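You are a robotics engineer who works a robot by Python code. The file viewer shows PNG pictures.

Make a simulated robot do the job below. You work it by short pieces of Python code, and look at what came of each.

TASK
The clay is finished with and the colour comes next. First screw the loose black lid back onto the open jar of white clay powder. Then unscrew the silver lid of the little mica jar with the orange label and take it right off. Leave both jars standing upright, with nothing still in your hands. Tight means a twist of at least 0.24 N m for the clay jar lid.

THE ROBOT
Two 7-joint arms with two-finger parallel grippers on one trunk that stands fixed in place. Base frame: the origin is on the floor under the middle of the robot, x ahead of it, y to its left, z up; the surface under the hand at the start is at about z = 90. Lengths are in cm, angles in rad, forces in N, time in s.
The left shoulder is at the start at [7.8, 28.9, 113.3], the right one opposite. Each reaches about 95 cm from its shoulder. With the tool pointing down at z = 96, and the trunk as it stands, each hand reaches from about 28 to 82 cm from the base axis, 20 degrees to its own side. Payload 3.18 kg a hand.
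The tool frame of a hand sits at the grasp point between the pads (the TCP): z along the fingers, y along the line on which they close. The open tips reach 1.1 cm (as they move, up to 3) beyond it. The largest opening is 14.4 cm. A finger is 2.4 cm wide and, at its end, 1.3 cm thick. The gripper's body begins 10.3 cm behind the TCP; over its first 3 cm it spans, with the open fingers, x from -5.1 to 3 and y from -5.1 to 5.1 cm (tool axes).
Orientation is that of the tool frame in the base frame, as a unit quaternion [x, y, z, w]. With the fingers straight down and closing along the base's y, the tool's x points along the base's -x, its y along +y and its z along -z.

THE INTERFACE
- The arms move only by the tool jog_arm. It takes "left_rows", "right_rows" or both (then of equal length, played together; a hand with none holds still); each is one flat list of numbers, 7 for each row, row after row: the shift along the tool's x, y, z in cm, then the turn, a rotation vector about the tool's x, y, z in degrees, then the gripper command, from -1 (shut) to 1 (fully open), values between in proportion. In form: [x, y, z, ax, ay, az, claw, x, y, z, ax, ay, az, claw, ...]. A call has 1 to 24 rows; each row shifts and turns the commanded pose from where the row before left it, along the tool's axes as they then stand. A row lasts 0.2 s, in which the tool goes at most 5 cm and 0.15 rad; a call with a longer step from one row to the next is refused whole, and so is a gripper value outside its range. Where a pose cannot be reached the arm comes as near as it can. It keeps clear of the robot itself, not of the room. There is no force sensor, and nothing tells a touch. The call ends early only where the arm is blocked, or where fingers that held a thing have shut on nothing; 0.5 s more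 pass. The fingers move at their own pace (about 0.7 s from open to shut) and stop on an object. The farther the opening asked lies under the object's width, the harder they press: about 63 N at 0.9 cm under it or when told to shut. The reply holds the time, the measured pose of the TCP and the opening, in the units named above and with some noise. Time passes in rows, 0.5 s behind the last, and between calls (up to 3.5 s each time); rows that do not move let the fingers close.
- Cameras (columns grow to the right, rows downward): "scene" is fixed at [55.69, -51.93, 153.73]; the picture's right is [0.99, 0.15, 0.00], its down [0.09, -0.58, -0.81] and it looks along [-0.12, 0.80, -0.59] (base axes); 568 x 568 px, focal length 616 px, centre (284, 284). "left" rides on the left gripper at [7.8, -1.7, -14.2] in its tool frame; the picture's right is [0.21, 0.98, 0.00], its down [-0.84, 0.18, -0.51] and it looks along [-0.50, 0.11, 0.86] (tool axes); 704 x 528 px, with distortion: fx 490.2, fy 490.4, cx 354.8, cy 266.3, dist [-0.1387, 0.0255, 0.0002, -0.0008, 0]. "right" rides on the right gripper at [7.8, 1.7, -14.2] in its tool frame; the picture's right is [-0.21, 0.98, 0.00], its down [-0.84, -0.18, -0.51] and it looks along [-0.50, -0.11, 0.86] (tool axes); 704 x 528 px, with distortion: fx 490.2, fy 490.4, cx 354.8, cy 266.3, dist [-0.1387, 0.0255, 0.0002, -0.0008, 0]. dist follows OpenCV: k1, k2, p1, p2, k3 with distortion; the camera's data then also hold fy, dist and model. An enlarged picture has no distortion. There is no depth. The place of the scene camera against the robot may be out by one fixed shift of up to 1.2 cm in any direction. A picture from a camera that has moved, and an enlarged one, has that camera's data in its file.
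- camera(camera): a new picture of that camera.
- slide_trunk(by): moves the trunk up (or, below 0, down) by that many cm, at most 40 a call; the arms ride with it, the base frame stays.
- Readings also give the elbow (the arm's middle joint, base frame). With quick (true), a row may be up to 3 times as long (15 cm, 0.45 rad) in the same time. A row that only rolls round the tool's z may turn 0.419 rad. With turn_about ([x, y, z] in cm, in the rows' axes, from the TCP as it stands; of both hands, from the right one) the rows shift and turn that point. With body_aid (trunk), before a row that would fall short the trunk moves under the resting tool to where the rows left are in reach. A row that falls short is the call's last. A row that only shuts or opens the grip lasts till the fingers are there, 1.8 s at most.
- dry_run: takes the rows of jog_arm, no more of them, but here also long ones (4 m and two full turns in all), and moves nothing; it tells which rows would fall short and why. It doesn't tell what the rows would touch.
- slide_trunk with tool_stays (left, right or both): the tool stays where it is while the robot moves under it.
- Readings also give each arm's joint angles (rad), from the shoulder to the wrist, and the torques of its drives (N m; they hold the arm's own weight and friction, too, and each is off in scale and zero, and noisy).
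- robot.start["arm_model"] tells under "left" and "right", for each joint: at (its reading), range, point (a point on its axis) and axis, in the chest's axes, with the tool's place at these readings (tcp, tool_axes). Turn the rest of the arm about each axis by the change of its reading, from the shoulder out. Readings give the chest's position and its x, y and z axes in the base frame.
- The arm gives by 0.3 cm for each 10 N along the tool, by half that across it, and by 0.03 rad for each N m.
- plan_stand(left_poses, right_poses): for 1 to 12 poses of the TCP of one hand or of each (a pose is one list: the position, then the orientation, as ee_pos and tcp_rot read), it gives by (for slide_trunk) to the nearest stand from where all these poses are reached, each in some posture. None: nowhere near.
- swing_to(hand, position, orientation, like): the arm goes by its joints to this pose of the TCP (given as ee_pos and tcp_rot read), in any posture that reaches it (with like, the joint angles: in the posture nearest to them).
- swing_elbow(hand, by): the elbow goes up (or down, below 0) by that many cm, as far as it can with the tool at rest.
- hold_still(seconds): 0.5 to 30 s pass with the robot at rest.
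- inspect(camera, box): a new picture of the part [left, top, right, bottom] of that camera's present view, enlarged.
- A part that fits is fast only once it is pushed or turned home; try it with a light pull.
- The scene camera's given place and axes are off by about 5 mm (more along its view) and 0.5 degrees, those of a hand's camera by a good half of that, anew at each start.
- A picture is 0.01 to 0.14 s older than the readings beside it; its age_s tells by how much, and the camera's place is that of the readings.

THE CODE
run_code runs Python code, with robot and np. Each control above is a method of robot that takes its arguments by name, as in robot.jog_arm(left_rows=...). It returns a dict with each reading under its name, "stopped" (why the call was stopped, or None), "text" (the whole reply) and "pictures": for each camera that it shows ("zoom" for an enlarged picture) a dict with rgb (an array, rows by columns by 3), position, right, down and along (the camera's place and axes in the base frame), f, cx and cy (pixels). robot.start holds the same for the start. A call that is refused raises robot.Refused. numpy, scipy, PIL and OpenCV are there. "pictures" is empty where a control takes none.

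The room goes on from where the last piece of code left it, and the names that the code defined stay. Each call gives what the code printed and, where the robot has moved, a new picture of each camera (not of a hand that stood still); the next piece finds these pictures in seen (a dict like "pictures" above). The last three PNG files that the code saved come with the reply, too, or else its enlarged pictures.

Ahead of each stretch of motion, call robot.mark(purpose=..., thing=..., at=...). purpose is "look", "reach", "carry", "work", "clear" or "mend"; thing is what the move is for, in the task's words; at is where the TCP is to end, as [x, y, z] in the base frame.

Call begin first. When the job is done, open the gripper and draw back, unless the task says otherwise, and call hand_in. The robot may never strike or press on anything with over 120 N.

Request:
begin()

```text
The code runs in /workdir/runs/start0.
time: 0.0
left_ee_pos: [36.93, 19.83, 121.08]
left_tcp_rot: [-0.001, 1.0, 0.0, 0.0]
left_grip_width: 14.43
left_joint angles: [2.407, 0.702, -1.393, 1.932, -1.758, 2.464, -2.676]
left_joint torques: [14.3, -2.53, 6.05, -7.12, 0.08, -0.06, 0.01]
left_elbow: [29.9, 50.27, 132.9]
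right_ee_pos: [39.53, -14.0, 123.24]
right_tcp_rot: [0.0, 1.0, 0.0, 0.0]
right_grip_width: 14.34
right_joint angles: [2.512, 0.532, -1.534, 1.759, -1.644, 2.334, -2.651]
right_joint torques: [17.98, 0.36, 4.73, -5.2, 0.13, -0.15, -0.08]
right_elbow: [30.45, -44.6, 137.01]
trunk travel left (down, up): [-21.5, 15.4]
chest position: [5.82, 0.06, 113.64]
chest axes: [[0.9911, -0.0002, -0.133], [0.0002, 1.0, 0.0], [0.133, 0.0, 0.9911]]
at 0 s; pictures: scene, right, left
```

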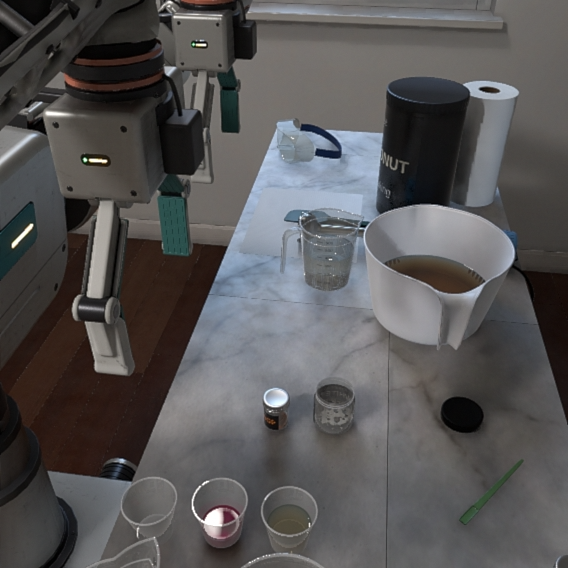

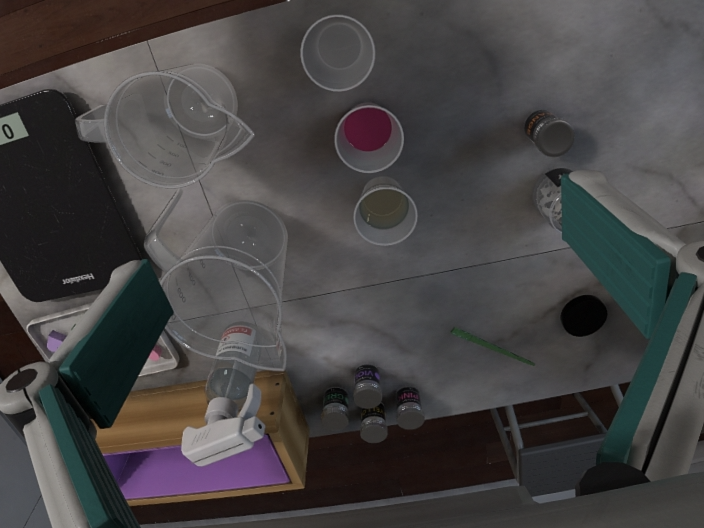

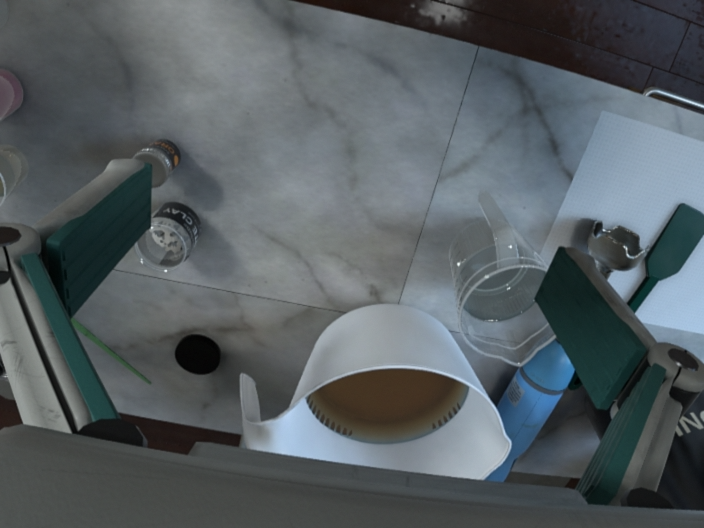

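```python
import json
from PIL import Image
s=robot.start
print(s.keys())
for k,v in s['pictures'].items():
    print(k,{a:b for a,b in v.items() if a!='rgb'})
print(s['arm_model'])
r1=robot.inspect(camera='scene',box=[250,350,370,470]);Image.fromarray(r1['pictures']['zoom']['rgb']).save('a.png')
r2=robot.inspect(camera='scene',box=[410,360,520,470]);Image.fromarray(r2['pictures']['zoom']['rgb']).save('b.png')
r3=robot.inspect(camera='left',box=[100,120,260,280]);Image.fromarray(r3['pictures']['zoom']['rgb']).save('c.png')
for r in (r1,r2,r3):
    print({a:b for a,b in r['pictures']['zoom'].items() if a!='rgb'}, r['pictures']['zoom']['rgb'].shape)
print(r1['text'])
```

```text
dict_keys(['stopped', 'text', 'time', 'left_ee_pos', 'left_tcp_rot', 'left_grip_width', 'left_joint angles', 'left_joint torques', 'left_elbow', 'right_ee_pos', 'right_tcp_rot', 'right_grip_width', 'right_joint angles', 'right_joint torques', 'right_elbow', 'trunk travel left (down, up)', 'chest position', 'chest axes', 'pictures', 'arm_model'])
scene {'position': array([ 55.69, -51.93, 153.73]), 'right': array([0.9884, 0.1519, 0.    ]), 'down': array([ 0.0889, -0.5785, -0.8108]), 'along': array([-0.1232,  0.8014, -0.5853]), 'f': 616.4, 'cx': 284.0, 'cy': 284.0, 'age_s': 0.092}
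right {'position': array([ 31.77, -12.37, 137.23]), 'right': array([2.077e-01, 9.782e-01, 8.000e-04]), 'down': array([ 0.843 , -0.1793,  0.5073]), 'along': array([ 0.4963, -0.1047, -0.8618]), 'f': 490.2, 'cx': 354.8, 'cy': 266.3, 'fy': 490.4, 'dist': array([-0.1387,  0.0255,  0.0002, -0.0008,  0.    ]), 'model': 'radial', 'age_s': 0.043}
left {'position': array([ 29.18,  18.1 , 135.41]), 'right': array([-0.2104,  0.9776, -0.0022]), 'down': array([0.8429, 0.1826, 0.5061]), 'along': array([ 0.4952,  0.1046, -0.8625]), 'f': 490.2, 'cx': 354.8, 'cy': 266.3, 'fy': 490.4, 'dist': array([-0.1387,  0.0255,  0.0002, -0.0008,  0.    ]), 'model': 'radial', 'age_s': 0.045}
{'left': {'at': [2.40716, 0.7018, -1.39277, 1.93278, -1.75824, 2.4644, -2.67559], 'range': [[-1.15192, 2.96706], [-0.40143, 2.56563], [-2.56563, 2.56563], [0.03491, 2.51327], [-2.86234, 2.86234], [-2.86234, 2.86234], [-3.00197, 3.00197]], 'point': [[2.0, 21.56, 0.0], [2.0, 28.86, 0.0], [7.59, 35.91, 6.19], [21.55, 50.01, 22.48], [24.39, 41.05, 28.57], [26.54, 19.77, 36.59], [27.27, 19.76, 31.14]], 'axis': [[0.0, -1.0, 0.0], [-0.7422, 0.0, 0.6702], [-0.5118, -0.6456, -0.5668], [0.8071, -0.1352, -0.5748], [-0.0942, 0.9315, -0.3513], [0.3186, 0.775, 0.5458], [-0.1323, 0.0017, 0.9912]], 'slides': [False, False, False, False, False, False, False], 'tcp': [29.86, 19.72, 11.71], 'tool_axes': [[-0.9912, -0.0014, -0.1323], [-0.0012, 1.0, -0.0019], [0.1323, -0.0017, -0.9912]]}, 'right': {'at': [2.51153, 0.53198, -1.53432, 1.75877, -1.64393, 2.33385, -2.65081], 'range': [[-1.15192, 2.96706], [-0.40143, 2.56563], [-2.56563, 2.56563], [0.03491, 2.51327], [-2.86234, 2.86234], [-2.86234, 2.86234], [-3.00197, 3.00197]], 'point': [[2.0, -21.56, 0.0], [2.0, -28.86, 0.0], [7.55, -34.4, 7.6], [21.33, -44.63, 26.69], [24.87, -35.57, 32.24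], [28.74, -14.07, 38.94], [29.47, -14.07, 33.49]], 'axis': [[0.0, -1.0, 0.0], [0.808, 0.0, -0.5892], [0.5078, -0.5072, 0.6963], [-0.8183, -0.0315, 0.5739], [0.1695, 0.9409, 0.2933], [-0.3378, 0.7639, -0.5499], [0.133, 0.0001, -0.9911]], 'slides': [False, False, False, False, False, False, False], 'tcp': [32.08, -14.07, 14.06], 'tool_axes': [[-0.9911, 0.0003, -0.133], [0.0003, 1.0, 0.0001], [0.133, 0.0001, -0.9911]]}}
{'position': array([ 55.69, -51.93, 153.73]), 'right': array([0.9884, 0.1519, 0.    ]), 'down': array([ 0.0889, -0.5785, -0.8108]), 'along': array([-0.1232,  0.8014, -0.5853]), 'f': 2917.8, 'cx': 160.9, 'cy': -312.4, 'age_s': 0.092} (568, 568, 3)
{'position': array([ 55.69, -51.93, 153.73]), 'right': array([0.9884, 0.1519, 0.    ]), 'down': array([ 0.0889, -0.5785, -0.8108]), 'along': array([-0.1232,  0.8014, -0.5853]), 'f': 3183.0, 'cx': -650.6, 'cy': -392.4, 'age_s': 0.092} (568, 568, 3)
{'position': array([ 29.18,  18.1 , 135.41]), 'right': array([-0.2104,  0.9776, -0.0022]), 'down': array([0.8429, 0.1826, 0.5061]), 'along': array([ 0.4952,  0.1046, -0.8625]), 'f': 1529.5, 'cx': 918.8, 'cy': 480.5, 'age_s': 0.045} (525, 704, 3)
4.73 times; it has an f, cx and cy of its own
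at 0 s; pictures: a.png, b.png, c.png
```

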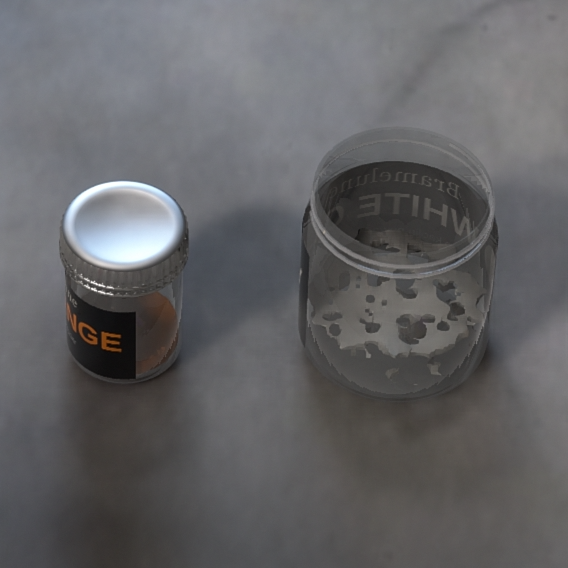

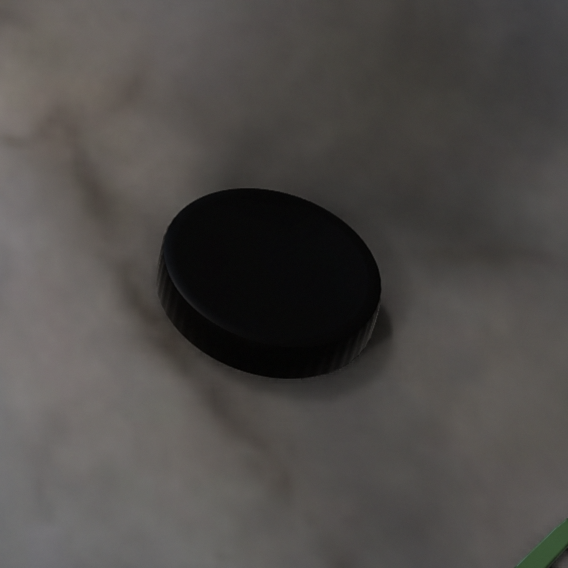

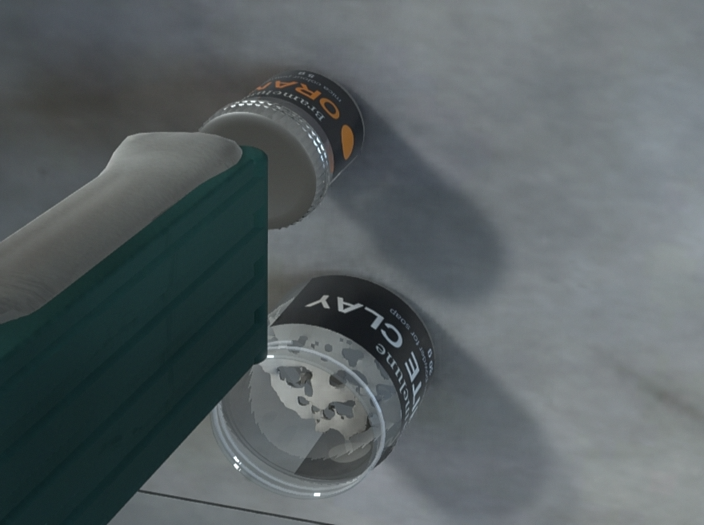

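```python
Z={}
Z['s_jars']=r1['pictures']['zoom'];Z['s_lid']=r2['pictures']['zoom'];Z['l_jars']=r3['pictures']['zoom']
def zoom(name,cam,box,save=True,gain=1.0):
    r=robot.inspect(camera=cam,box=box);p=r['pictures']['zoom'];Z[name]=p
    if save: Image.fromarray(np.clip(p['rgb'].astype(float)*gain,0,255).astype('uint8')).save(name+'.png')
    return p
zoom('r_jars','right',[480,95,640,240],gain=1.5)
zoom('r_lid','right',[530,275,640,357],gain=2)
zoom('l_lid','left',[140,312,256,398],gain=2)
for k in Z: print(k,Z[k]['rgb'].shape,Z[k]['f'],Z[k]['cx'],Z[k]['cy'])
```

```text
s_jars (568, 568, 3) 2917.8 160.9 -312.4
s_lid (568, 568, 3) 3183.0 -650.6 -392.4
l_jars (525, 704, 3) 1529.5 918.8 480.5
r_jars (525, 704, 3) 1637.1 -370.4 613.3
r_lid (525, 704, 3) 2802.3 -1021.1 -36.8
l_lid (525, 704, 3) 2796.0 1270.8 -258.3
at 0 s; pictures: r_jars.png, r_lid.png, l_lid.png
```

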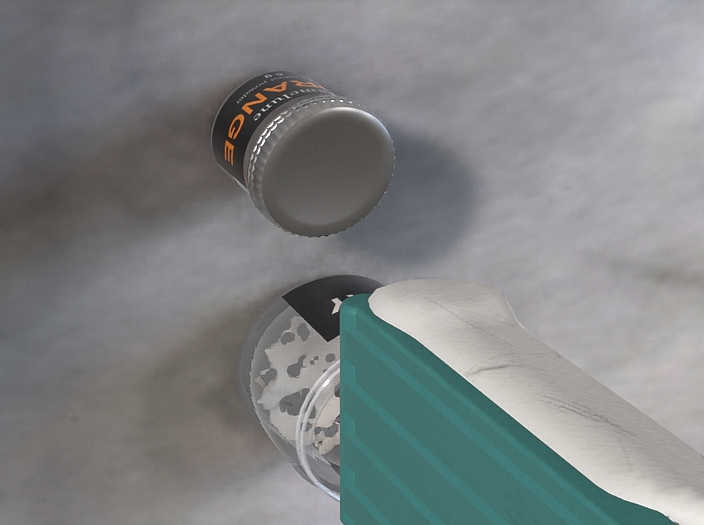

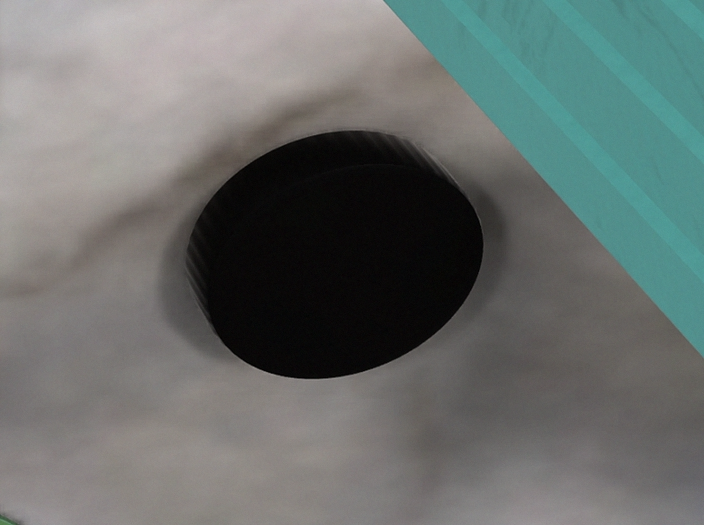

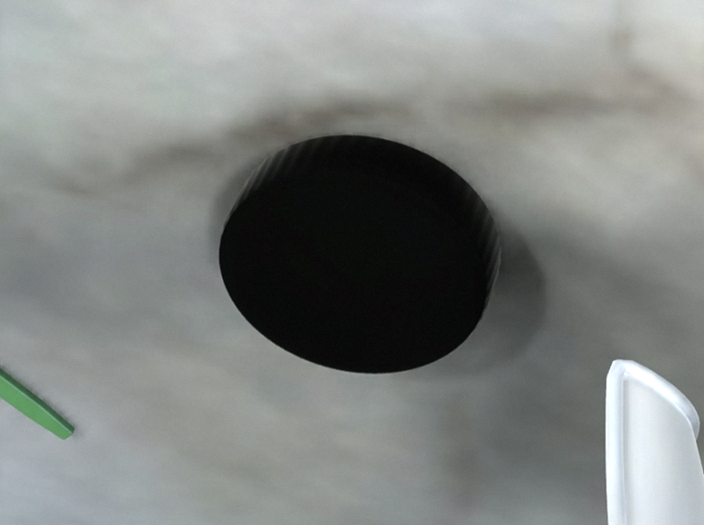

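```python
import cv2
from scipy.spatial.transform import Rotation as Rot
from scipy.optimize import least_squares
np.set_printoptions(precision=3,suppress=True,linewidth=150)
def Rm(p): return np.array([p['right'],p['down'],p['along']])
def proj(p,X):
    X=np.atleast_2d(X).astype(float);c=(X-p['position'])@Rm(p).T
    x=c[:,0]/c[:,2];y=c[:,1]/c[:,2]
    if 'dist' in p and p['dist'] is not None:
        k1,k2,p1,p2,k3=p['dist'];r2=x*x+y*y;d=1+k1*r2+k2*r2*r2+k3*r2**3
        x,y=x*d+2*p1*x*y+p2*(r2+2*x*x),y*d+p1*(r2+2*y*y)+2*p2*x*y
    return np.stack([x*p['f']+p['cx'],y*p.get('fy',p['f'])+p['cy']],1)
def ray(p,uv):
    K=np.array([[p['f'],0,p['cx']],[0,p.get('fy',p['f']),p['cy']],[0,0,1.]])
    d=np.array(p['dist'],float) if 'dist' in p else np.zeros(5)
    n=cv2.undistortPointsIter(np.array([[uv]],float),K,d,None,None,(3,100,1e-9))[0,0]
    v=Rm(p).T@np.array([n[0],n[1],1]);return v/np.linalg.norm(v)
def onz(p,uv,z):
    v=ray(p,uv);return p['position']+v*(z-p['position'][2])/v[2]
def tri(obs):
    A=np.zeros((3,3));b=np.zeros(3)
    for p,uv in obs:
        v=ray(p,uv);M=np.eye(3)-np.outer(v,v);A+=M;b+=M@p['position']
    X=np.linalg.solve(A,b)
    return X,[round(float(np.linalg.norm(np.cross(X-p['position'],ray(p,uv)))),2) for p,uv in obs]
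print('lid mid',tri([(Z['s_lid'],(269,283)),(Z['r_lid'],(334,254)),(Z['l_lid'],(360,254))]))
print('lid mid lr',tri([(Z['r_lid'],(334,254)),(Z['l_lid'],(360,254))]))
print('mica top',tri([(Z['s_jars'],(124,224)),(Z['r_jars'],(328,171)),(Z['l_jars'],(256,170))]))
print('mica top lr',tri([(Z['r_jars'],(328,171)),(Z['l_jars'],(256,170))]))
print('clay top',tri([(Z['s_jars'],(403,196)),(Z['l_jars'],(297,424))]))
S0=s['pictures']
print('pipette tip',tri([(S0['scene'],(522,461)),(S0['right'],(535,365)),(S0['left'],(151,382))]))
print('pipette tip',tri([(S0['right'],(535,365)),(S0['left'],(151,382))]))
```

```text
lid mid (array([70.657,  7.654, 91.151]), [0.09, 0.14, 0.12])
lid mid lr (array([70.887,  7.647, 90.867]), [0.08, 0.08])
mica top (array([46.479,  3.047, 95.345]), [0.28, 0.39, 0.24])
mica top lr (array([46.892,  3.02 , 94.59 ]), [0.12, 0.12])
clay top (array([53.689,  4.701, 96.075]), [0.05, 0.05])
pipette tip (array([77.604,  1.614, 90.557]), [0.03, 0.24, 0.26])
pipette tip (array([77.672,  1.601, 90.477]), [0.25, 0.25])
at 0 s; pictures: none, as the robot has not moved
```

```python
def circ(x,y,z,r,n=120):
    a=np.linspace(0,2*np.pi,n,endpoint=False);return np.stack([x+r*np.cos(a),y+r*np.sin(a),np.full(n,z)],1)
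def dark_contour(p,thr,seed):
    g=cv2.GaussianBlur(p['rgb'].astype(np.float32).mean(2),(0,0),1.0)
    m=(g<thr).astype('uint8');n,l=cv2.connectedComponents(m);m=(l==l[seed[1],seed[0]]).astype('uint8')
    c=max(cv2.findContours(m,cv2.RETR_EXTERNAL,cv2.CHAIN_APPROX_NONE)[0],key=len)
    mm=np.zeros_like(m);cv2.fillConvexPoly(mm,cv2.convexHull(c),1)
    c=max(cv2.findContours(mm,cv2.RETR_EXTERNAL,cv2.CHAIN_APPROX_NONE)[0],key=len)
    return c[::8,0].astype(float)
def poly_d(P,pts):
    A=P;B=np.roll(P,-1,0);out=[]
    for q in pts:
        t=np.clip(((q-A)*(B-A)).sum(1)/((B-A)**2).sum(1),0,1);d=np.linalg.norm(A+t[:,None]*(B-A)-q,axis=1).min()
        out.append(d*(1 if cv2.pointPolygonTest(P.astype('float32'),(float(q[0]),float(q[1])),False)<0 else -1))
    return np.array(out)
def hull(P):
    i=cv2.convexHull(P.astype('float32'),returnPoints=False)[:,0];return P[i]
def cylh(p,x,y,z0,z1,r): return hull(proj(p,np.vstack([circ(x,y,z0,r),circ(x,y,z1,r)])))
def overlay(p,curves,name,gain=1.5,pts=None,scale=1):
    im=np.clip(p['rgb'].astype(float)*gain,0,255).astype('uint8')
    im=cv2.resize(im,None,fx=scale,fy=scale,interpolation=cv2.INTER_CUBIC)
    cols=[(255,0,0),(0,255,0),(0,128,255),(255,255,0),(255,0,255),(0,255,255)]
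    for i,c in enumerate(curves):
        P=(proj(p,c)+0.5)*scale-0.5
        cv2.polylines(im,[np.round(P*16).astype('int32')],True,cols[i%6],1,cv2.LINE_AA,4)
    if pts is not None:
        for q in pts: cv2.circle(im,(int((q[0]+.5)*scale),int((q[1]+.5)*scale)),1,(255,255,255),-1)
    if name: Image.fromarray(im).save(name)
    return im
for k in ('s_lid','r_lid','l_lid'):
    g=Z[k]['rgb'].mean(2);print(k,g[260,300],g[260,100],g[400,330],g[260,510])
C={'s_lid':dark_contour(Z['s_lid'],38,(270,270)),'r_lid':dark_contour(Z['r_lid'],32,(330,270)),'l_lid':dark_contour(Z['l_lid'],35,(350,270))}
def res(v,ks): return np.concatenate([poly_d(cylh(Z[k],v[0],v[1],v[2],v[2]+v[3],v[4]),C[k]) for k in ks])
for ks in (['s_lid','r_lid','l_lid'],['r_lid','l_lid']):
    o=least_squares(res,[70.7,7.6,90.3,1.4,2.6],args=(ks,),loss='soft_l1',diff_step=1e-4);print(ks,o.x,np.abs(o.fun).mean())
ims=[]
for k in C:
    o=least_squares(lambda w:res([w[0],w[1],90.2,w[2],w[3]],[k]),[70.7,7.6,1.4,2.6],loss='soft_l1',diff_step=1e-4);print(k,o.x,np.abs(o.fun).mean())
    w=o.x;overlay(Z[k],[circ(w[0],w[1],90.2,w[3]),circ(w[0],w[1],90.2+w[2],w[3])],k+'.png',2,C[k])
```

```text
s_lid 9.333333333333334 90.0 64.33333333333333 62.666666666666664
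r_lid 4.333333333333333 59.0 65.0 39.0
l_lid 5.0 68.0 74.66666666666667 24.333333333333332
['s_lid', 'r_lid', 'l_lid'] [70.789  7.836 90.675  0.681  2.933] 5.174826354564206
['r_lid', 'l_lid'] [71.075  7.814 90.392  0.68   2.958] 4.88976345754634
s_lid [70.805  8.228  1.037  2.836] 1.4896765933649263
r_lid [71.189  7.788  0.944  2.833] 3.062836335217494
l_lid [71.236  7.76   0.537  3.03 ] 5.0502838009396545
at 0 s; pictures: s_lid.png, r_lid.png, l_lid.png
```

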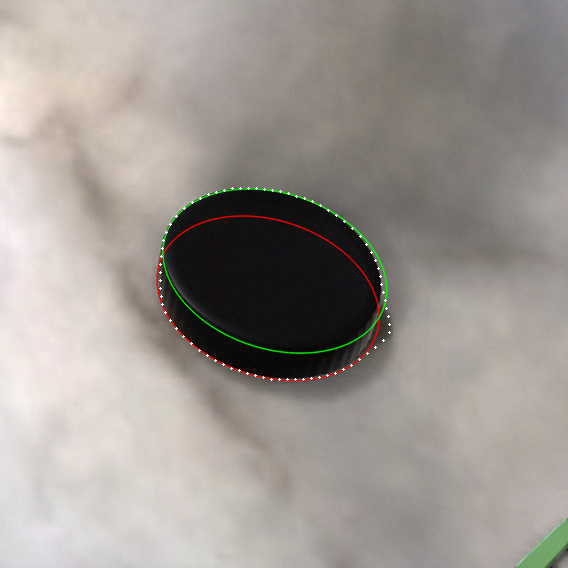

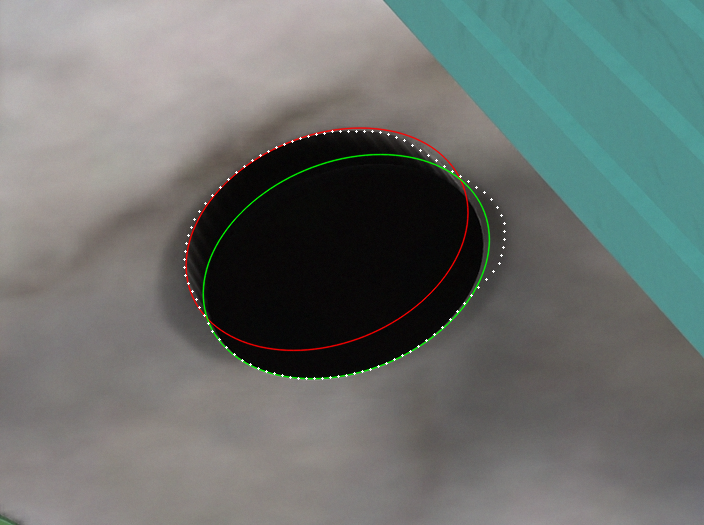

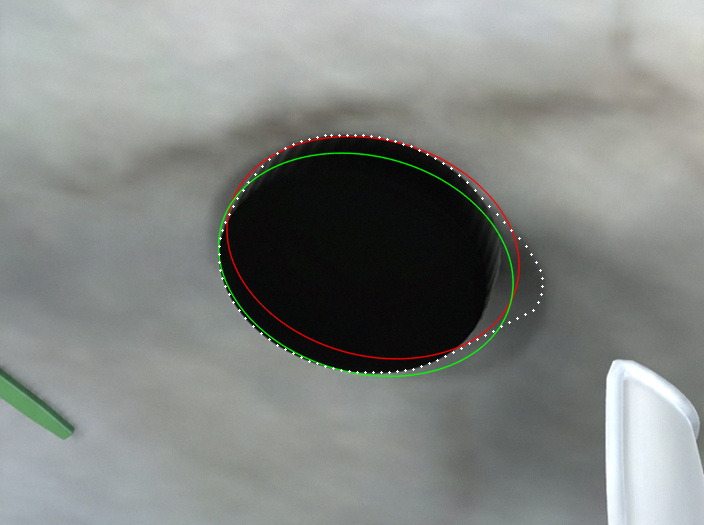

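```python
C={'s_lid':dark_contour(Z['s_lid'],24,(270,270)),'r_lid':dark_contour(Z['r_lid'],18,(330,270)),'l_lid':dark_contour(Z['l_lid'],16,(350,270))}
for ks in (['s_lid','r_lid','l_lid'],['r_lid','l_lid']):
    o=least_squares(res,[70.7,7.6,90.3,1.4,2.6],args=(ks,),loss='cauchy',diff_step=1e-4);print(ks,o.x,np.abs(o.fun).mean())
for k in C:
    o=least_squares(lambda w:res([w[0],w[1],90.2,w[2],w[3]],[k]),[70.7,7.6,1.4,2.6],loss='cauchy',diff_step=1e-4);print(k,o.x,np.abs(o.fun).mean())
zoom('s_clay','scene',[288,360,382,454],gain=2)
zoom('s_mica','scene',[230,362,324,456],gain=1.7)
zoom('l_clay','left',[108,193,225,281],gain=1.7)
```

```text
['s_lid', 'r_lid', 'l_lid'] [70.571  7.734 90.608  1.079  2.683] 4.784990078771939
['r_lid', 'l_lid'] [70.844  7.664 90.3    1.107  2.693] 3.660281285892842
s_lid [70.729  8.167  1.2    2.723] 0.7330669077480716
r_lid [71.123  7.692  1.136  2.709] 1.0333235140430437
l_lid [70.928  7.64   1.106  2.702] 1.1534112606807878
at 0 s; pictures: s_clay.png, s_mica.png, l_clay.png
```

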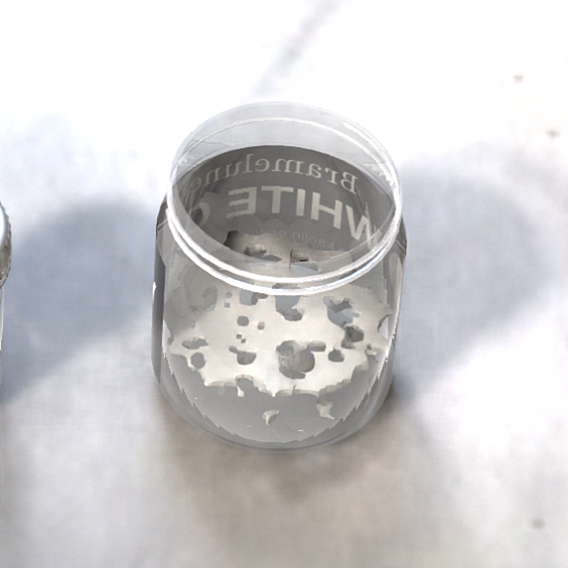

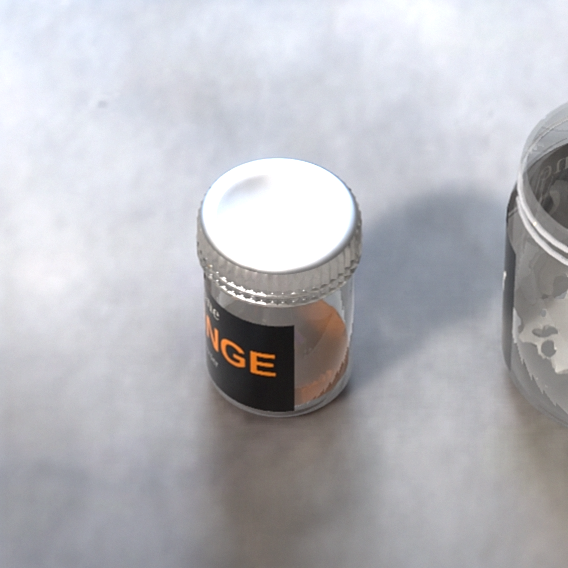

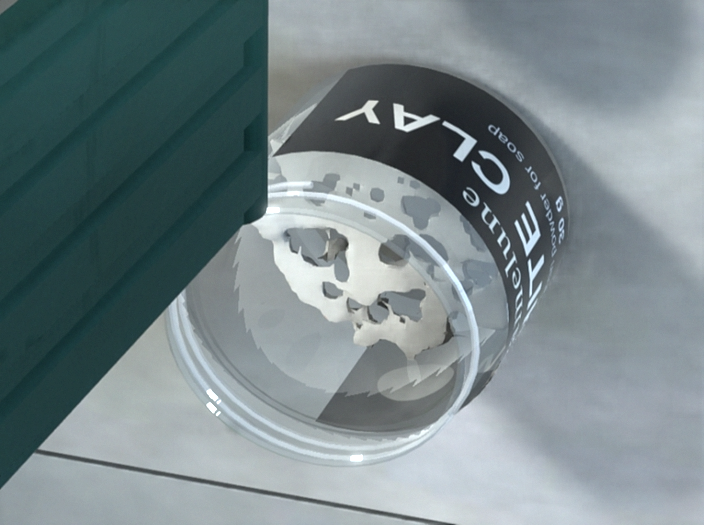

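```python
def fitcirc(p,pts,z,r=None,x0=None):
    pts=np.array(pts,float);W=np.array([onz(p,q,z)[:2] for q in pts])
    c=W.mean(0) if x0 is None else np.array(x0,float)
    if r is None:
        o=least_squares(lambda v:np.linalg.norm(W-v[:2],axis=1)-v[2],[c[0],c[1],2.])
    else:
        o=least_squares(lambda v:np.linalg.norm(W-v[:2],axis=1)-r,[c[0],c[1]])
    return o.x,np.abs(o.fun).max()
def fitjar(p,sets,v0,ztab):
    # sets: list of point lists ; first is bottom
    def f(v):
        out=[]
        for i,pts in enumerate(sets):
            z=ztab if i==0 else v[2+len(sets)+i-1]
            W=np.array([onz(p,q,z)[:2] for q in pts]);out+=list(np.linalg.norm(W-v[:2],axis=1)-v[2+i])
        return out
    o=least_squares(f,v0);return o.x,np.abs(o.fun).max()
print('clay scene',fitjar(Z['s_clay'],[[(168,400),(200,430),(240,445),(282,450),(330,441),(365,422),(388,392)],[(283,102),(240,106),(200,124),(172,160),(167,190),(330,109),(370,131),(396,168),(399,195),(290,264),(230,254),(350,251)]],[53.7,4.7,2.6,2.5,96],90.2))
print('mica scene',fitjar(Z['s_mica'],[[(212,385),(240,409),(280,417),(320,407),(346,384)],[(278,158),(235,168),(204,198),(202,222),(230,260),(280,272),(330,257),(356,218),(340,180)]],[46.6,3.0,1.6,1.7,95],90.2))
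for z in (95,95.5,96,96.5):
    print(z,'l clay',fitcirc(Z['l_clay'],[(290,183),(350,196),(420,238),(470,305),(480,360),(455,420),(400,453),(350,457),(280,443),(210,398),(175,335)],z))
for z in (94.5,95,95.5):
    print(z,'r mica',fitcirc(Z['r_jars'],[(263,185),(280,135),(330,108),(375,117),(394,155),(378,205),(325,235),(280,222)],z))
overlay(Z['s_clay'],[circ(53.65,4.95,90.2,2.7),circ(53.65,4.95,95.8,2.5),circ(53.65,4.95,94.4,2.75)],'a.png',1.7)
overlay(Z['l_clay'],[circ(53.8,4.65,90.2,2.7),circ(53.8,4.65,95.8,2.5),circ(53.8,4.65,94.4,2.75)],'b.png',1.7)
overlay(Z['r_jars'],[circ(53.8,4.65,90.2,2.7),circ(53.8,4.65,95.8,2.5),circ(53.8,4.65,94.4,2.75),circ(46.8,2.9,90.2,1.6),circ(46.8,2.9,95,1.7)],'c.png',1.7)
```

```text
clay scene (array([53.586,  5.316,  2.725,  2.453, 95.676]), np.float64(0.07968712350480178))
mica scene (array([46.09 ,  3.673,  1.65 ,  1.671, 94.799]), np.float64(0.02162120141520152))
95 l clay (array([54.293,  4.389,  2.571]), np.float64(0.05836530473705981))
95.5 l clay (array([53.982,  4.558,  2.539]), np.float64(0.05764314052568231))
96 l clay (array([53.671,  4.728,  2.507]), np.float64(0.0569209764682892))
96.5 l clay (array([53.361,  4.898,  2.475]), np.float64(0.05619881240181002))
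94.5 r mica (array([47.087,  3.09 ,  1.693]), np.float64(0.05509438562015401))
95 r mica (array([46.908,  2.909,  1.673]), np.float64(0.054449705195065645))
95.5 r mica (array([46.729,  2.728,  1.654]), np.float64(0.053805024873603724))
at 0 s; pictures: a.png, b.png, c.png
```

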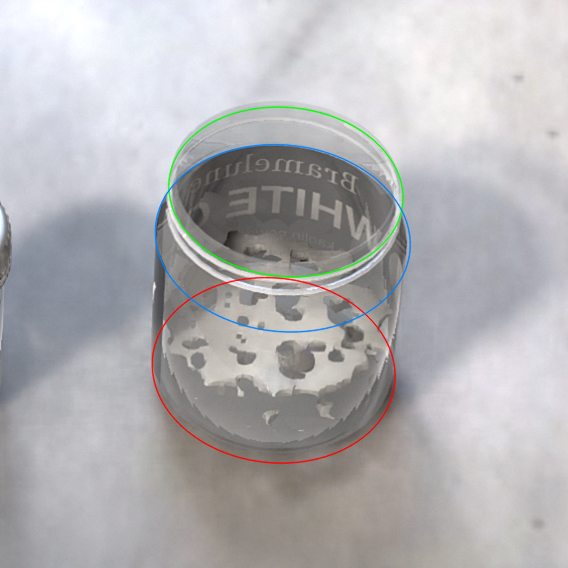

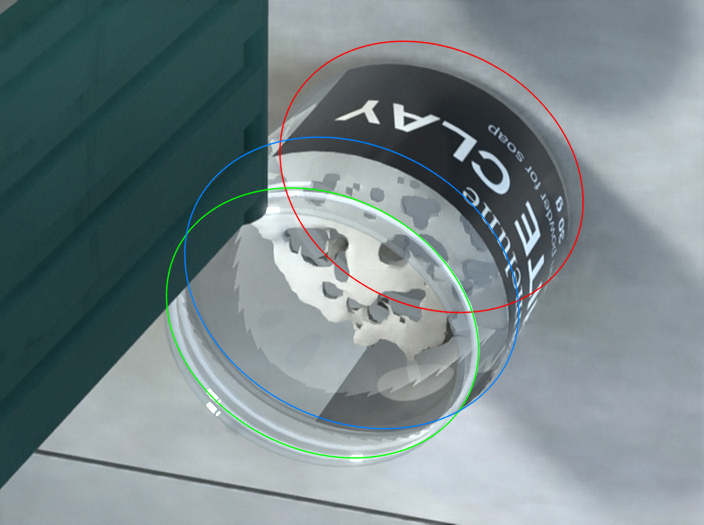

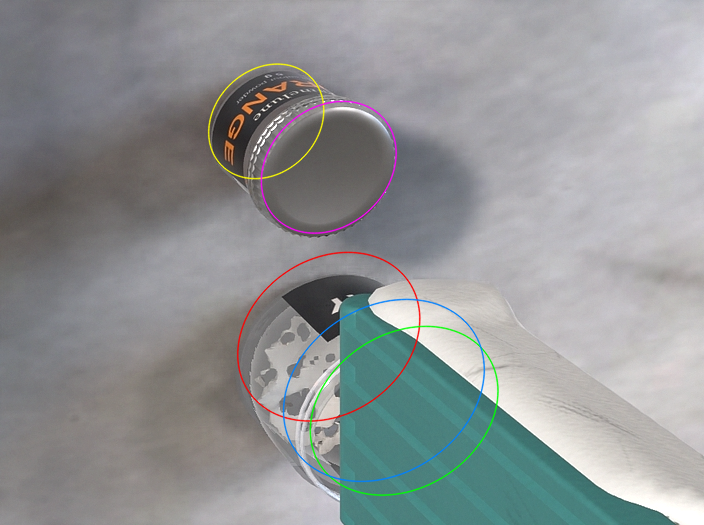

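```python
sc,L0,R0=S0['scene'],S0['left'],S0['right']
print('cup clear rim',tri([(sc,(149,500)),(R0,(338,52))]))
print('cup pink rim',tri([(sc,(220,501)),(R0,(369,138))]))
print('cup yellow rim',tri([(sc,(290,511)),(R0,(386,215))]))
print('meas cup rim',tri([(sc,(330,224)),(L0,(510,307))]))
print('meas cup handle',tri([(sc,(287,233)),(L0,(507,245))]))
print('bucket rim',tri([(sc,(439,247)),(L0,(395,432))]))
print('bucket handle tip',tri([(sc,(449,348)),(L0,(246,376))]))
print('bucket handle top',tri([(sc,(455,308)),(L0,(252,432))]))
for q in [(135,475),(208,294),(275,130)]: print('edge',onz(sc,q,90.2))
for q in [(478,45),(300,2),(640,92)]: print('edge L',onz(L0,q,90.2))
print('seam/edge',tri([(sc,(208,294)),(L0,(478,46))]))
print(fitcirc(sc,[(364,238),(385,212),(430,205),(480,215),(514,248),(500,278),(410,280),(375,260)],104))
zoom('g_r','scene',[20,60,250,390],gain=1.5)
zoom('g_l','scene',[120,0,310,190],gain=1.5)
zoom('obs','scene',[270,170,540,440],gain=1.3)
```

```text
cup clear rim (array([ 35.657, -14.683,  96.685]), [0.26, 0.26])
cup pink rim (array([ 43.045, -13.63 ,  96.595]), [0.16, 0.16])
cup yellow rim (array([ 50.519, -13.491,  96.27 ]), [0.12, 0.12])
meas cup rim (array([ 49.608,  35.848, 102.319]), [0.31, 0.31])
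meas cup handle (array([ 43.45 ,  32.97 , 102.281]), [0.4, 0.4])
bucket rim (array([ 66.67 ,  30.4  , 102.561]), [0.65, 0.65])
bucket handle tip (array([68.153, 14.427, 96.407]), [0.53, 0.53])
bucket handle top (array([ 68.54 ,  16.074, 102.744]), [0.11, 0.11])
edge [30.281 -7.47  90.2  ]
edge [29.828 30.16  90.2  ]
edge [ 29.158 104.718  90.2  ]
edge L [31.007 29.382 90.2  ]
edge L [30.949 13.679 90.2  ]
edge L [30.982 45.721 90.2  ]
seam/edge (array([30.65 , 28.944, 91.328]), [0.43, 0.43])
(array([66.819, 30.65 , 11.521]), np.float64(0.42489943517272444))
at 0 s; pictures: g_r.png, g_l.png, obs.png
```

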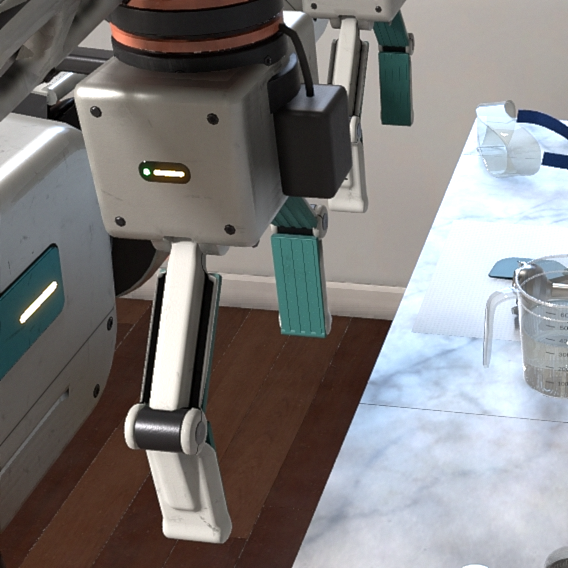

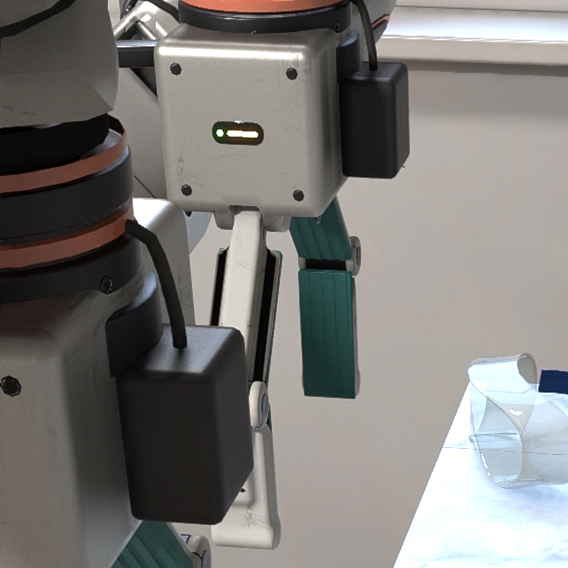

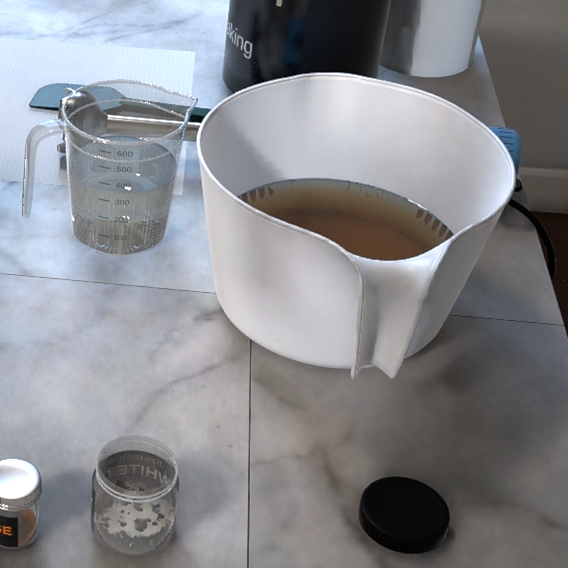

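```python
AM=s['arm_model']
def chestT(st): return np.array(st['chest axes']).T,np.array(st['chest position'])
def fk(h,q,st,full=False):
    m=AM[h];R=np.eye(3);t=np.zeros(3);pts=[];axs=[]
    for i in range(7):
        a=np.array(m['axis'][i]);a=a/np.linalg.norm(a);p=np.array(m['point'][i])
        pts.append(R@p+t);axs.append(R@a)
        Ri=Rot.from_rotvec(a*(q[i]-m['at'][i])).as_matrix()
        t=R@(p-Ri@p)+t;R=R@Ri
    Rc,pc=chestT(st)
    P=Rc@(R@np.array(m['tcp'])+t)+pc;RR=Rc@R@np.array(m['tool_axes']).T
    if full: return P,RR,np.array([Rc@p+pc for p in pts]),np.array([Rc@a for a in axs])
    return P,RR
def ik(h,P,R,q0,st,w=0.02):
    rg=np.array(AM[h]['range']);q0=np.clip(np.array(q0,float),rg[:,0]+1e-3,rg[:,1]-1e-3)
    def f(q):
        p,r=fk(h,q,st);return np.concatenate([p-P,30*Rot.from_matrix(r@R.T).as_rotvec(),w*(q-q0)])
    o=least_squares(f,q0,bounds=(rg[:,0],rg[:,1]));return o.x,np.linalg.norm(o.fun[:6])
def Rdown(cw):  # fingers down, turned clockwise (from above) by cw deg from the start
    return Rot.from_euler('z',-cw,degrees=True).as_matrix()@np.diag([-1.,1,-1])
def Rside(az,pitch):
    a,p=np.radians([az,pitch]);z=np.array([np.cos(p)*np.cos(a),np.cos(p)*np.sin(a),-np.sin(p)])
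    x=np.array([np.sin(p)*np.cos(a),np.sin(p)*np.sin(a),np.cos(p)]);return np.stack([x,np.cross(z,x),z],1)
def Q(R): return list(Rot.from_matrix(R).as_quat())
def pose(st,h): return np.array(st[h+'_ee_pos']),Rot.from_quat(st[h+'_tcp_rot']).as_matrix()
print(fk('left',s['left_joint angles'],s,True))
lid=[70.9,7.7,93.3]
for cw in (0,45,90):
    print(cw,robot.plan_stand(right_poses=[lid+Q(Rdown(cw))])['text'])
print('left lid',robot.plan_stand(left_poses=[lid+Q(Rdown(45))])['text'])
Rl=Rside(-58,24);Pl=np.array([54,4.6,92])-2*Rl[:,2]
print(robot.plan_stand(left_poses=[list(Pl)+Q(Rl)],right_poses=[lid+Q(Rdown(45)),[70.9,7.7,100]+Q(Rdown(45)),[54,4.6,98]+Q(Rdown(0)),[47,3,97]+Q(Rdown(0))])['text'])
q,e=ik('left',Pl,Rl,[1.5,0.9,-1,1.9,-1,1.5,0],s);print(q,e,fk('left',q,s,True)[2:])
q,e=ik('right',np.array([54,4.6,98]),Rdown(0),s['right_joint angles'],s);print(q,e,fk('right',q,s,True)[2])
q,e=ik('right',np.array(lid),Rdown(45),s['right_joint angles'],s);print(q,e,fk('right',q,s,True)[2])
```

```text
(array([ 36.997,  19.774, 121.282]), array([[-1.   , -0.001, -0.001],
       [-0.001,  1.   , -0.002],
       [ 0.001, -0.002, -1.   ]]), array([[  7.807,  21.62 , 113.374],
       [  7.808,  28.92 , 113.374],
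       [ 14.173,  35.97 , 118.764],
       [ 30.178,  50.072, 133.047],
       [ 33.811,  41.117, 138.709],
       [ 37.024,  19.843, 146.382],
       [ 37.021,  19.829, 140.883]]), array([[-0.   , -1.   ,  0.   ],
       [-0.646,  0.   ,  0.763],
       [-0.583, -0.646, -0.494],
       [ 0.723, -0.135, -0.677],
       [-0.141,  0.931, -0.336],
       [ 0.388,  0.775,  0.498],
       [ 0.001,  0.002,  1.   ]]))
0 by: None
45 by: None
90 by: None
left lid by: -20.0
by: None
[ 0.856  0.864 -0.941  2.287 -2.482  0.825  0.05 ] 6.587753297867166e-05 (array([[  7.807,  21.62 , 113.374],
       [  7.808,  28.92 , 113.374],
       [ 12.497,  37.223, 108.052],
       [ 26.092,  54.956,  95.411],
       [ 32.698,  46.046,  96.962],
       [ 40.874,  25.594, 103.017],
       [ 43.536,  21.334, 100.783]]), array([[-0.   , -1.   ,  0.   ],
       [ 0.75 , -0.   ,  0.661],
       [-0.429, -0.76 ,  0.487],
       [-0.311, -0.382, -0.87 ],
       [-0.358,  0.895, -0.265],
       [ 0.501,  0.831,  0.243],
       [-0.484,  0.775,  0.407]]))
[ 1.983  0.044 -1.665  1.388 -1.879  1.872 -2.412] 1.3040445823166792e-05 [[  7.798 -21.5   113.374]
 [  7.796 -28.8   113.374]
 [ 18.286 -29.282 116.37 ]
 [ 42.971 -27.292 123.129]
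 [ 48.485 -17.563 123.729]
 [ 53.999   4.603 123.103]
 [ 53.997   4.602 117.604]]
[ 1.785 -0.401 -1.573  0.251 -2.152  1.935 -2.331] 2.1808182121030386 [[  7.798 -21.5   113.374]
 [  7.796 -28.8   113.374]
 [ 17.817 -24.536 114.179]
 [ 39.979 -11.706 115.966]
 [ 50.392  -7.672 116.811]
 [ 68.496   6.194 118.262]
 [ 68.712   6.33  112.769]]
at 0 s; pictures: scene
```

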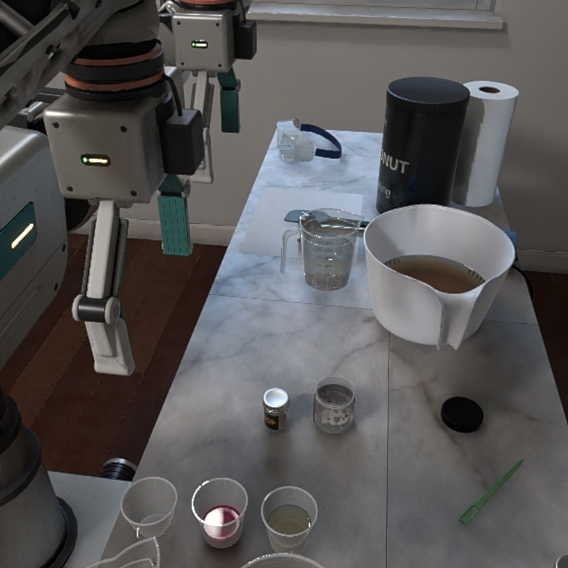

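```python
def rel_row(P0,R0_,P1,R1,g):
    return list(R0_.T@(np.array(P1)-P0))+list(np.degrees(Rot.from_matrix(R0_.T@R1).as_rotvec()))+[g]
def Rlean(cw,t): # fingers lean outward (away from the camera side) by t
    return Rdown(cw)@Rot.from_euler('y',-t,degrees=True).as_matrix()
Pr,Rr=pose(s,'right');Pl0,Rl0=pose(s,'left')
for cw,t in [(0,0),(-25,6),(-25,8),(-25,10),(-25,12),(-25,15),(0,10),(0,12),(0,15)]:
    R=Rlean(cw,t);P=np.array([70.9,7.7,90.9])-2.4*R[:,2]
    rows=rel_row(Pr,Rr,P+[-1,-0.5,6],R,0)+rel_row(P+[-1,-0.5,6],R,P,R,0)
    q,e=ik('right',P,R,s['right_joint angles'],s)
    print(cw,t,R[:,2],q,round(e,2),robot.dry_run(right_rows=[float(x) for x in rows])['text'])
rng=np.random.default_rng(0);rg=np.array(AM['left']['range']);sol=[]
for i in range(60):
    q,e=ik('left',Pl,Rl,rng.uniform(rg[:,0],rg[:,1]),s,w=0.002)
    if e<0.01: sol.append((fk('left',q,s,True)[2][3],q))
for el,q in sorted(sol,key=lambda a:a[0][2]): print(el,q)
```

```text
0 0 [ 0.  0. -1.] [ 1.878 -0.373 -2.057  0.364 -1.57   1.79  -3.002] 2.4 right hand would fall short: row 1, 2 (row 1: the arm would meet the robot's body; short by 7.3 cm and 0.0 rad; no clear posture reaches the last pose from here; it does with the tool turned by [0.367, -0.367, 0.0] rad about the base axes; with body_aid the robot looks for a place from which the rows are in reach)
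-25 6 [ 0.095  0.044 -0.995] [ 1.979 -0.172 -2.012  0.867 -1.571  1.469 -3.002] 3.53 right hand would fall short: row 1, 2 (row 1: joint 7 at its end (1 is at the shoulder); short by 10.4 cm and 0.105 rad; the last pose is in reach with the trunk moved by -5.0 cm; with body_aid the robot looks for a place from which the rows are in reach)
-25 8 [ 0.126  0.059 -0.99 ] [ 1.98  -0.169 -2.012  0.87  -1.571  1.45  -3.002] 2.74 right hand would fall short: row 1, 2 (row 1: joint 7 at its end (1 is at the shoulder); short by 7.4 cm and 0.087 rad; another posture of the arm reaches the last pose; with body_aid the robot looks for a place from which the rows are in reach)
-25 10 [ 0.157  0.073 -0.985] [ 1.981 -0.165 -2.012  0.874 -1.571  1.43  -3.002] 1.95 right hand would fall short: row 1, 2 (row 1: joint 7 at its end (1 is at the shoulder); short by 6.3 cm and 0.07 rad; another posture of the arm reaches the last pose; with body_aid the robot looks for a place from which the rows are in reach)
-25 12 [ 0.188  0.088 -0.978] [ 1.981 -0.161 -2.012  0.877 -1.571  1.41  -3.002] 1.16 right hand would fall short: row 1, 2 (row 1: joint 7 at its end (1 is at the shoulder); short by 4.1 cm and 0.052 rad; another posture of the arm reaches the last pose; with body_aid the robot looks for a place from which the rows are in reach)
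-25 15 [ 0.235  0.109 -0.966] [ 1.949 -0.14  -1.939  0.886 -1.668  1.422 -3.002] 0.0 right hand would fall short: row 1, 2 (row 1: joint 7 at its end (1 is at the shoulder); short by 0.6 cm and 0.0 rad; another posture of the arm reaches the last pose; with body_aid the robot looks for a place from which the rows are in reach)
0 10 [ 0.174  0.    -0.985] [ 1.855 -0.294 -1.798  0.567 -1.924  1.723 -2.818] 0.0 every row is in reach
0 12 [ 0.208  0.    -0.978] [ 1.863 -0.252 -1.79   0.672 -1.95   1.683 -2.734] 0.0 every row is in reach
0 15 [ 0.259  0.    -0.966] [ 1.87  -0.204 -1.781  0.796 -1.995  1.637 -2.629] 0.0 every row is in reach
[19.779 39.026 80.368] [ 0.396  0.306 -0.291  2.287 -2.684  1.526 -0.715]
[20.452 41.825 81.619] [ 0.426  0.392 -0.351  2.287 -2.631  1.428 -0.615]
[20.739 42.878 82.185] [ 0.44   0.425 -0.376  2.287  1.32  -1.39  -2.927]
[21.637 45.863 84.108] [ 0.488  0.522 -0.455  2.287 -2.563  1.278 -0.463]
[21.687 46.011 84.218] [ 0.491  0.527 -0.46   2.287 -2.561  1.272 -0.457]
[22.046 47.041 85.024] [ 0.512  0.561 -0.492  2.287  1.276 -1.231 -2.876]
[22.12  47.258 85.202] [ 0.516  0.569 -0.499  2.287 -2.542  1.222 -0.405]
[22.223 47.527 85.432] [ 0.523  0.578 -0.508  2.287  1.27  -1.211 -2.868]
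[23.592 50.814 88.751] [ 0.618  0.696 -0.642  2.287  1.217 -1.064 -2.807]
[23.788 51.226 89.252] [ 0.633  0.711 -0.663  2.287 -2.493  1.044 -0.217]
[27.041 55.976 98.114] [ 0.973  0.911 -1.081  2.287 -2.502  0.742  0.172]
[ 27.719  56.528 100.101] [ 1.067  0.937 -1.19   2.287 -2.527  0.685  0.268]
[ 28.426  56.945 102.225] [ 1.174  0.958 -1.313  2.287 -2.565  0.628  0.378]
[ 29.76   57.275 106.378] [ 1.395  0.974 -1.564  2.287 -2.684  0.53   0.626]
[ 30.944  57.022 110.242] [ 1.6    0.962 -1.797  2.287 -2.862  0.46   0.91 ]
[ 32.16   56.137 114.403] [ 1.804  0.918 -2.032  2.287  0.219 -0.42  -1.65 ]
[ 33.186  54.77  118.124] [ 1.963  0.856 -2.22   2.287  2.862  0.424  1.633]
[ 33.186  54.77  118.124] [ 1.963  0.856 -2.22   2.287  2.862  0.424  1.633]
[ 33.19   54.763 118.141] [ 1.963  0.856 -2.221  2.287  2.861  0.424  1.634]
[ 33.373  54.446 118.822] [-1.152  2.3    0.889  2.287 -0.117 -0.43  -1.226]
[ 33.373  54.446 118.822] [-1.152  2.3    0.889  2.287 -0.117 -0.43  -1.226]
[ 33.372  54.446 118.824] [-1.152  2.3    0.889  2.287  2.808  0.43   1.698]
[ 34.69   51.237 124.057] [-0.974  2.43   0.664  2.287 -0.438 -0.519 -0.751]
[ 34.895  50.542 124.934] [ 2.194  0.686 -2.512  2.287 -0.478 -0.542 -0.679]
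[ 35.206  49.329 126.324] [ 2.232  0.641 -2.566  2.287  2.312  0.583  2.274]
[ 35.206  49.327 126.326] [ 2.233  0.641 -2.566  2.287  2.312  0.583  2.274]
[ 35.206  49.327 126.326] [ 2.233  0.641 -2.566  2.287  2.312  0.583  2.274]
[ 35.596  47.466 128.162] [-0.861  2.566  0.507  2.287 -0.591 -0.646 -0.431]
[ 35.596  47.466 128.162] [-0.861  2.566  0.507  2.287 -0.591 -0.646 -0.431]
[ 35.595  47.466 128.166] [-0.861  2.566  0.507  2.287  2.22   0.646  2.379]
[ 35.595  47.466 128.166] [-0.861  2.566  0.507  2.287  2.22   0.646  2.379]
at 0 s; pictures: scene
```

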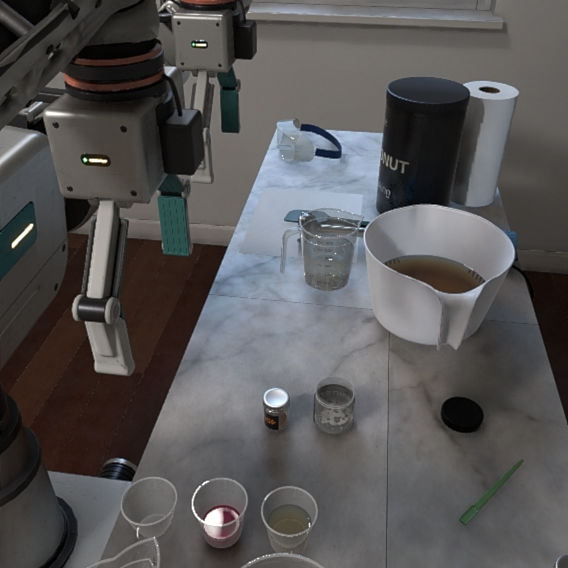

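```python
p=zoom('g1','scene',[0,0,220,220],gain=1.6)
print(proj(p,R0['position']),proj(p,L0['position']))
p=zoom('g2','scene',[20,190,220,390],gain=1.6)
p=zoom('g3','left',[0,120,330,500],gain=1.8)
```

```text
[[ 99.824 315.325]] [[379.879  97.26 ]]
at 0 s; pictures: g1.png, g2.png, g3.png
```

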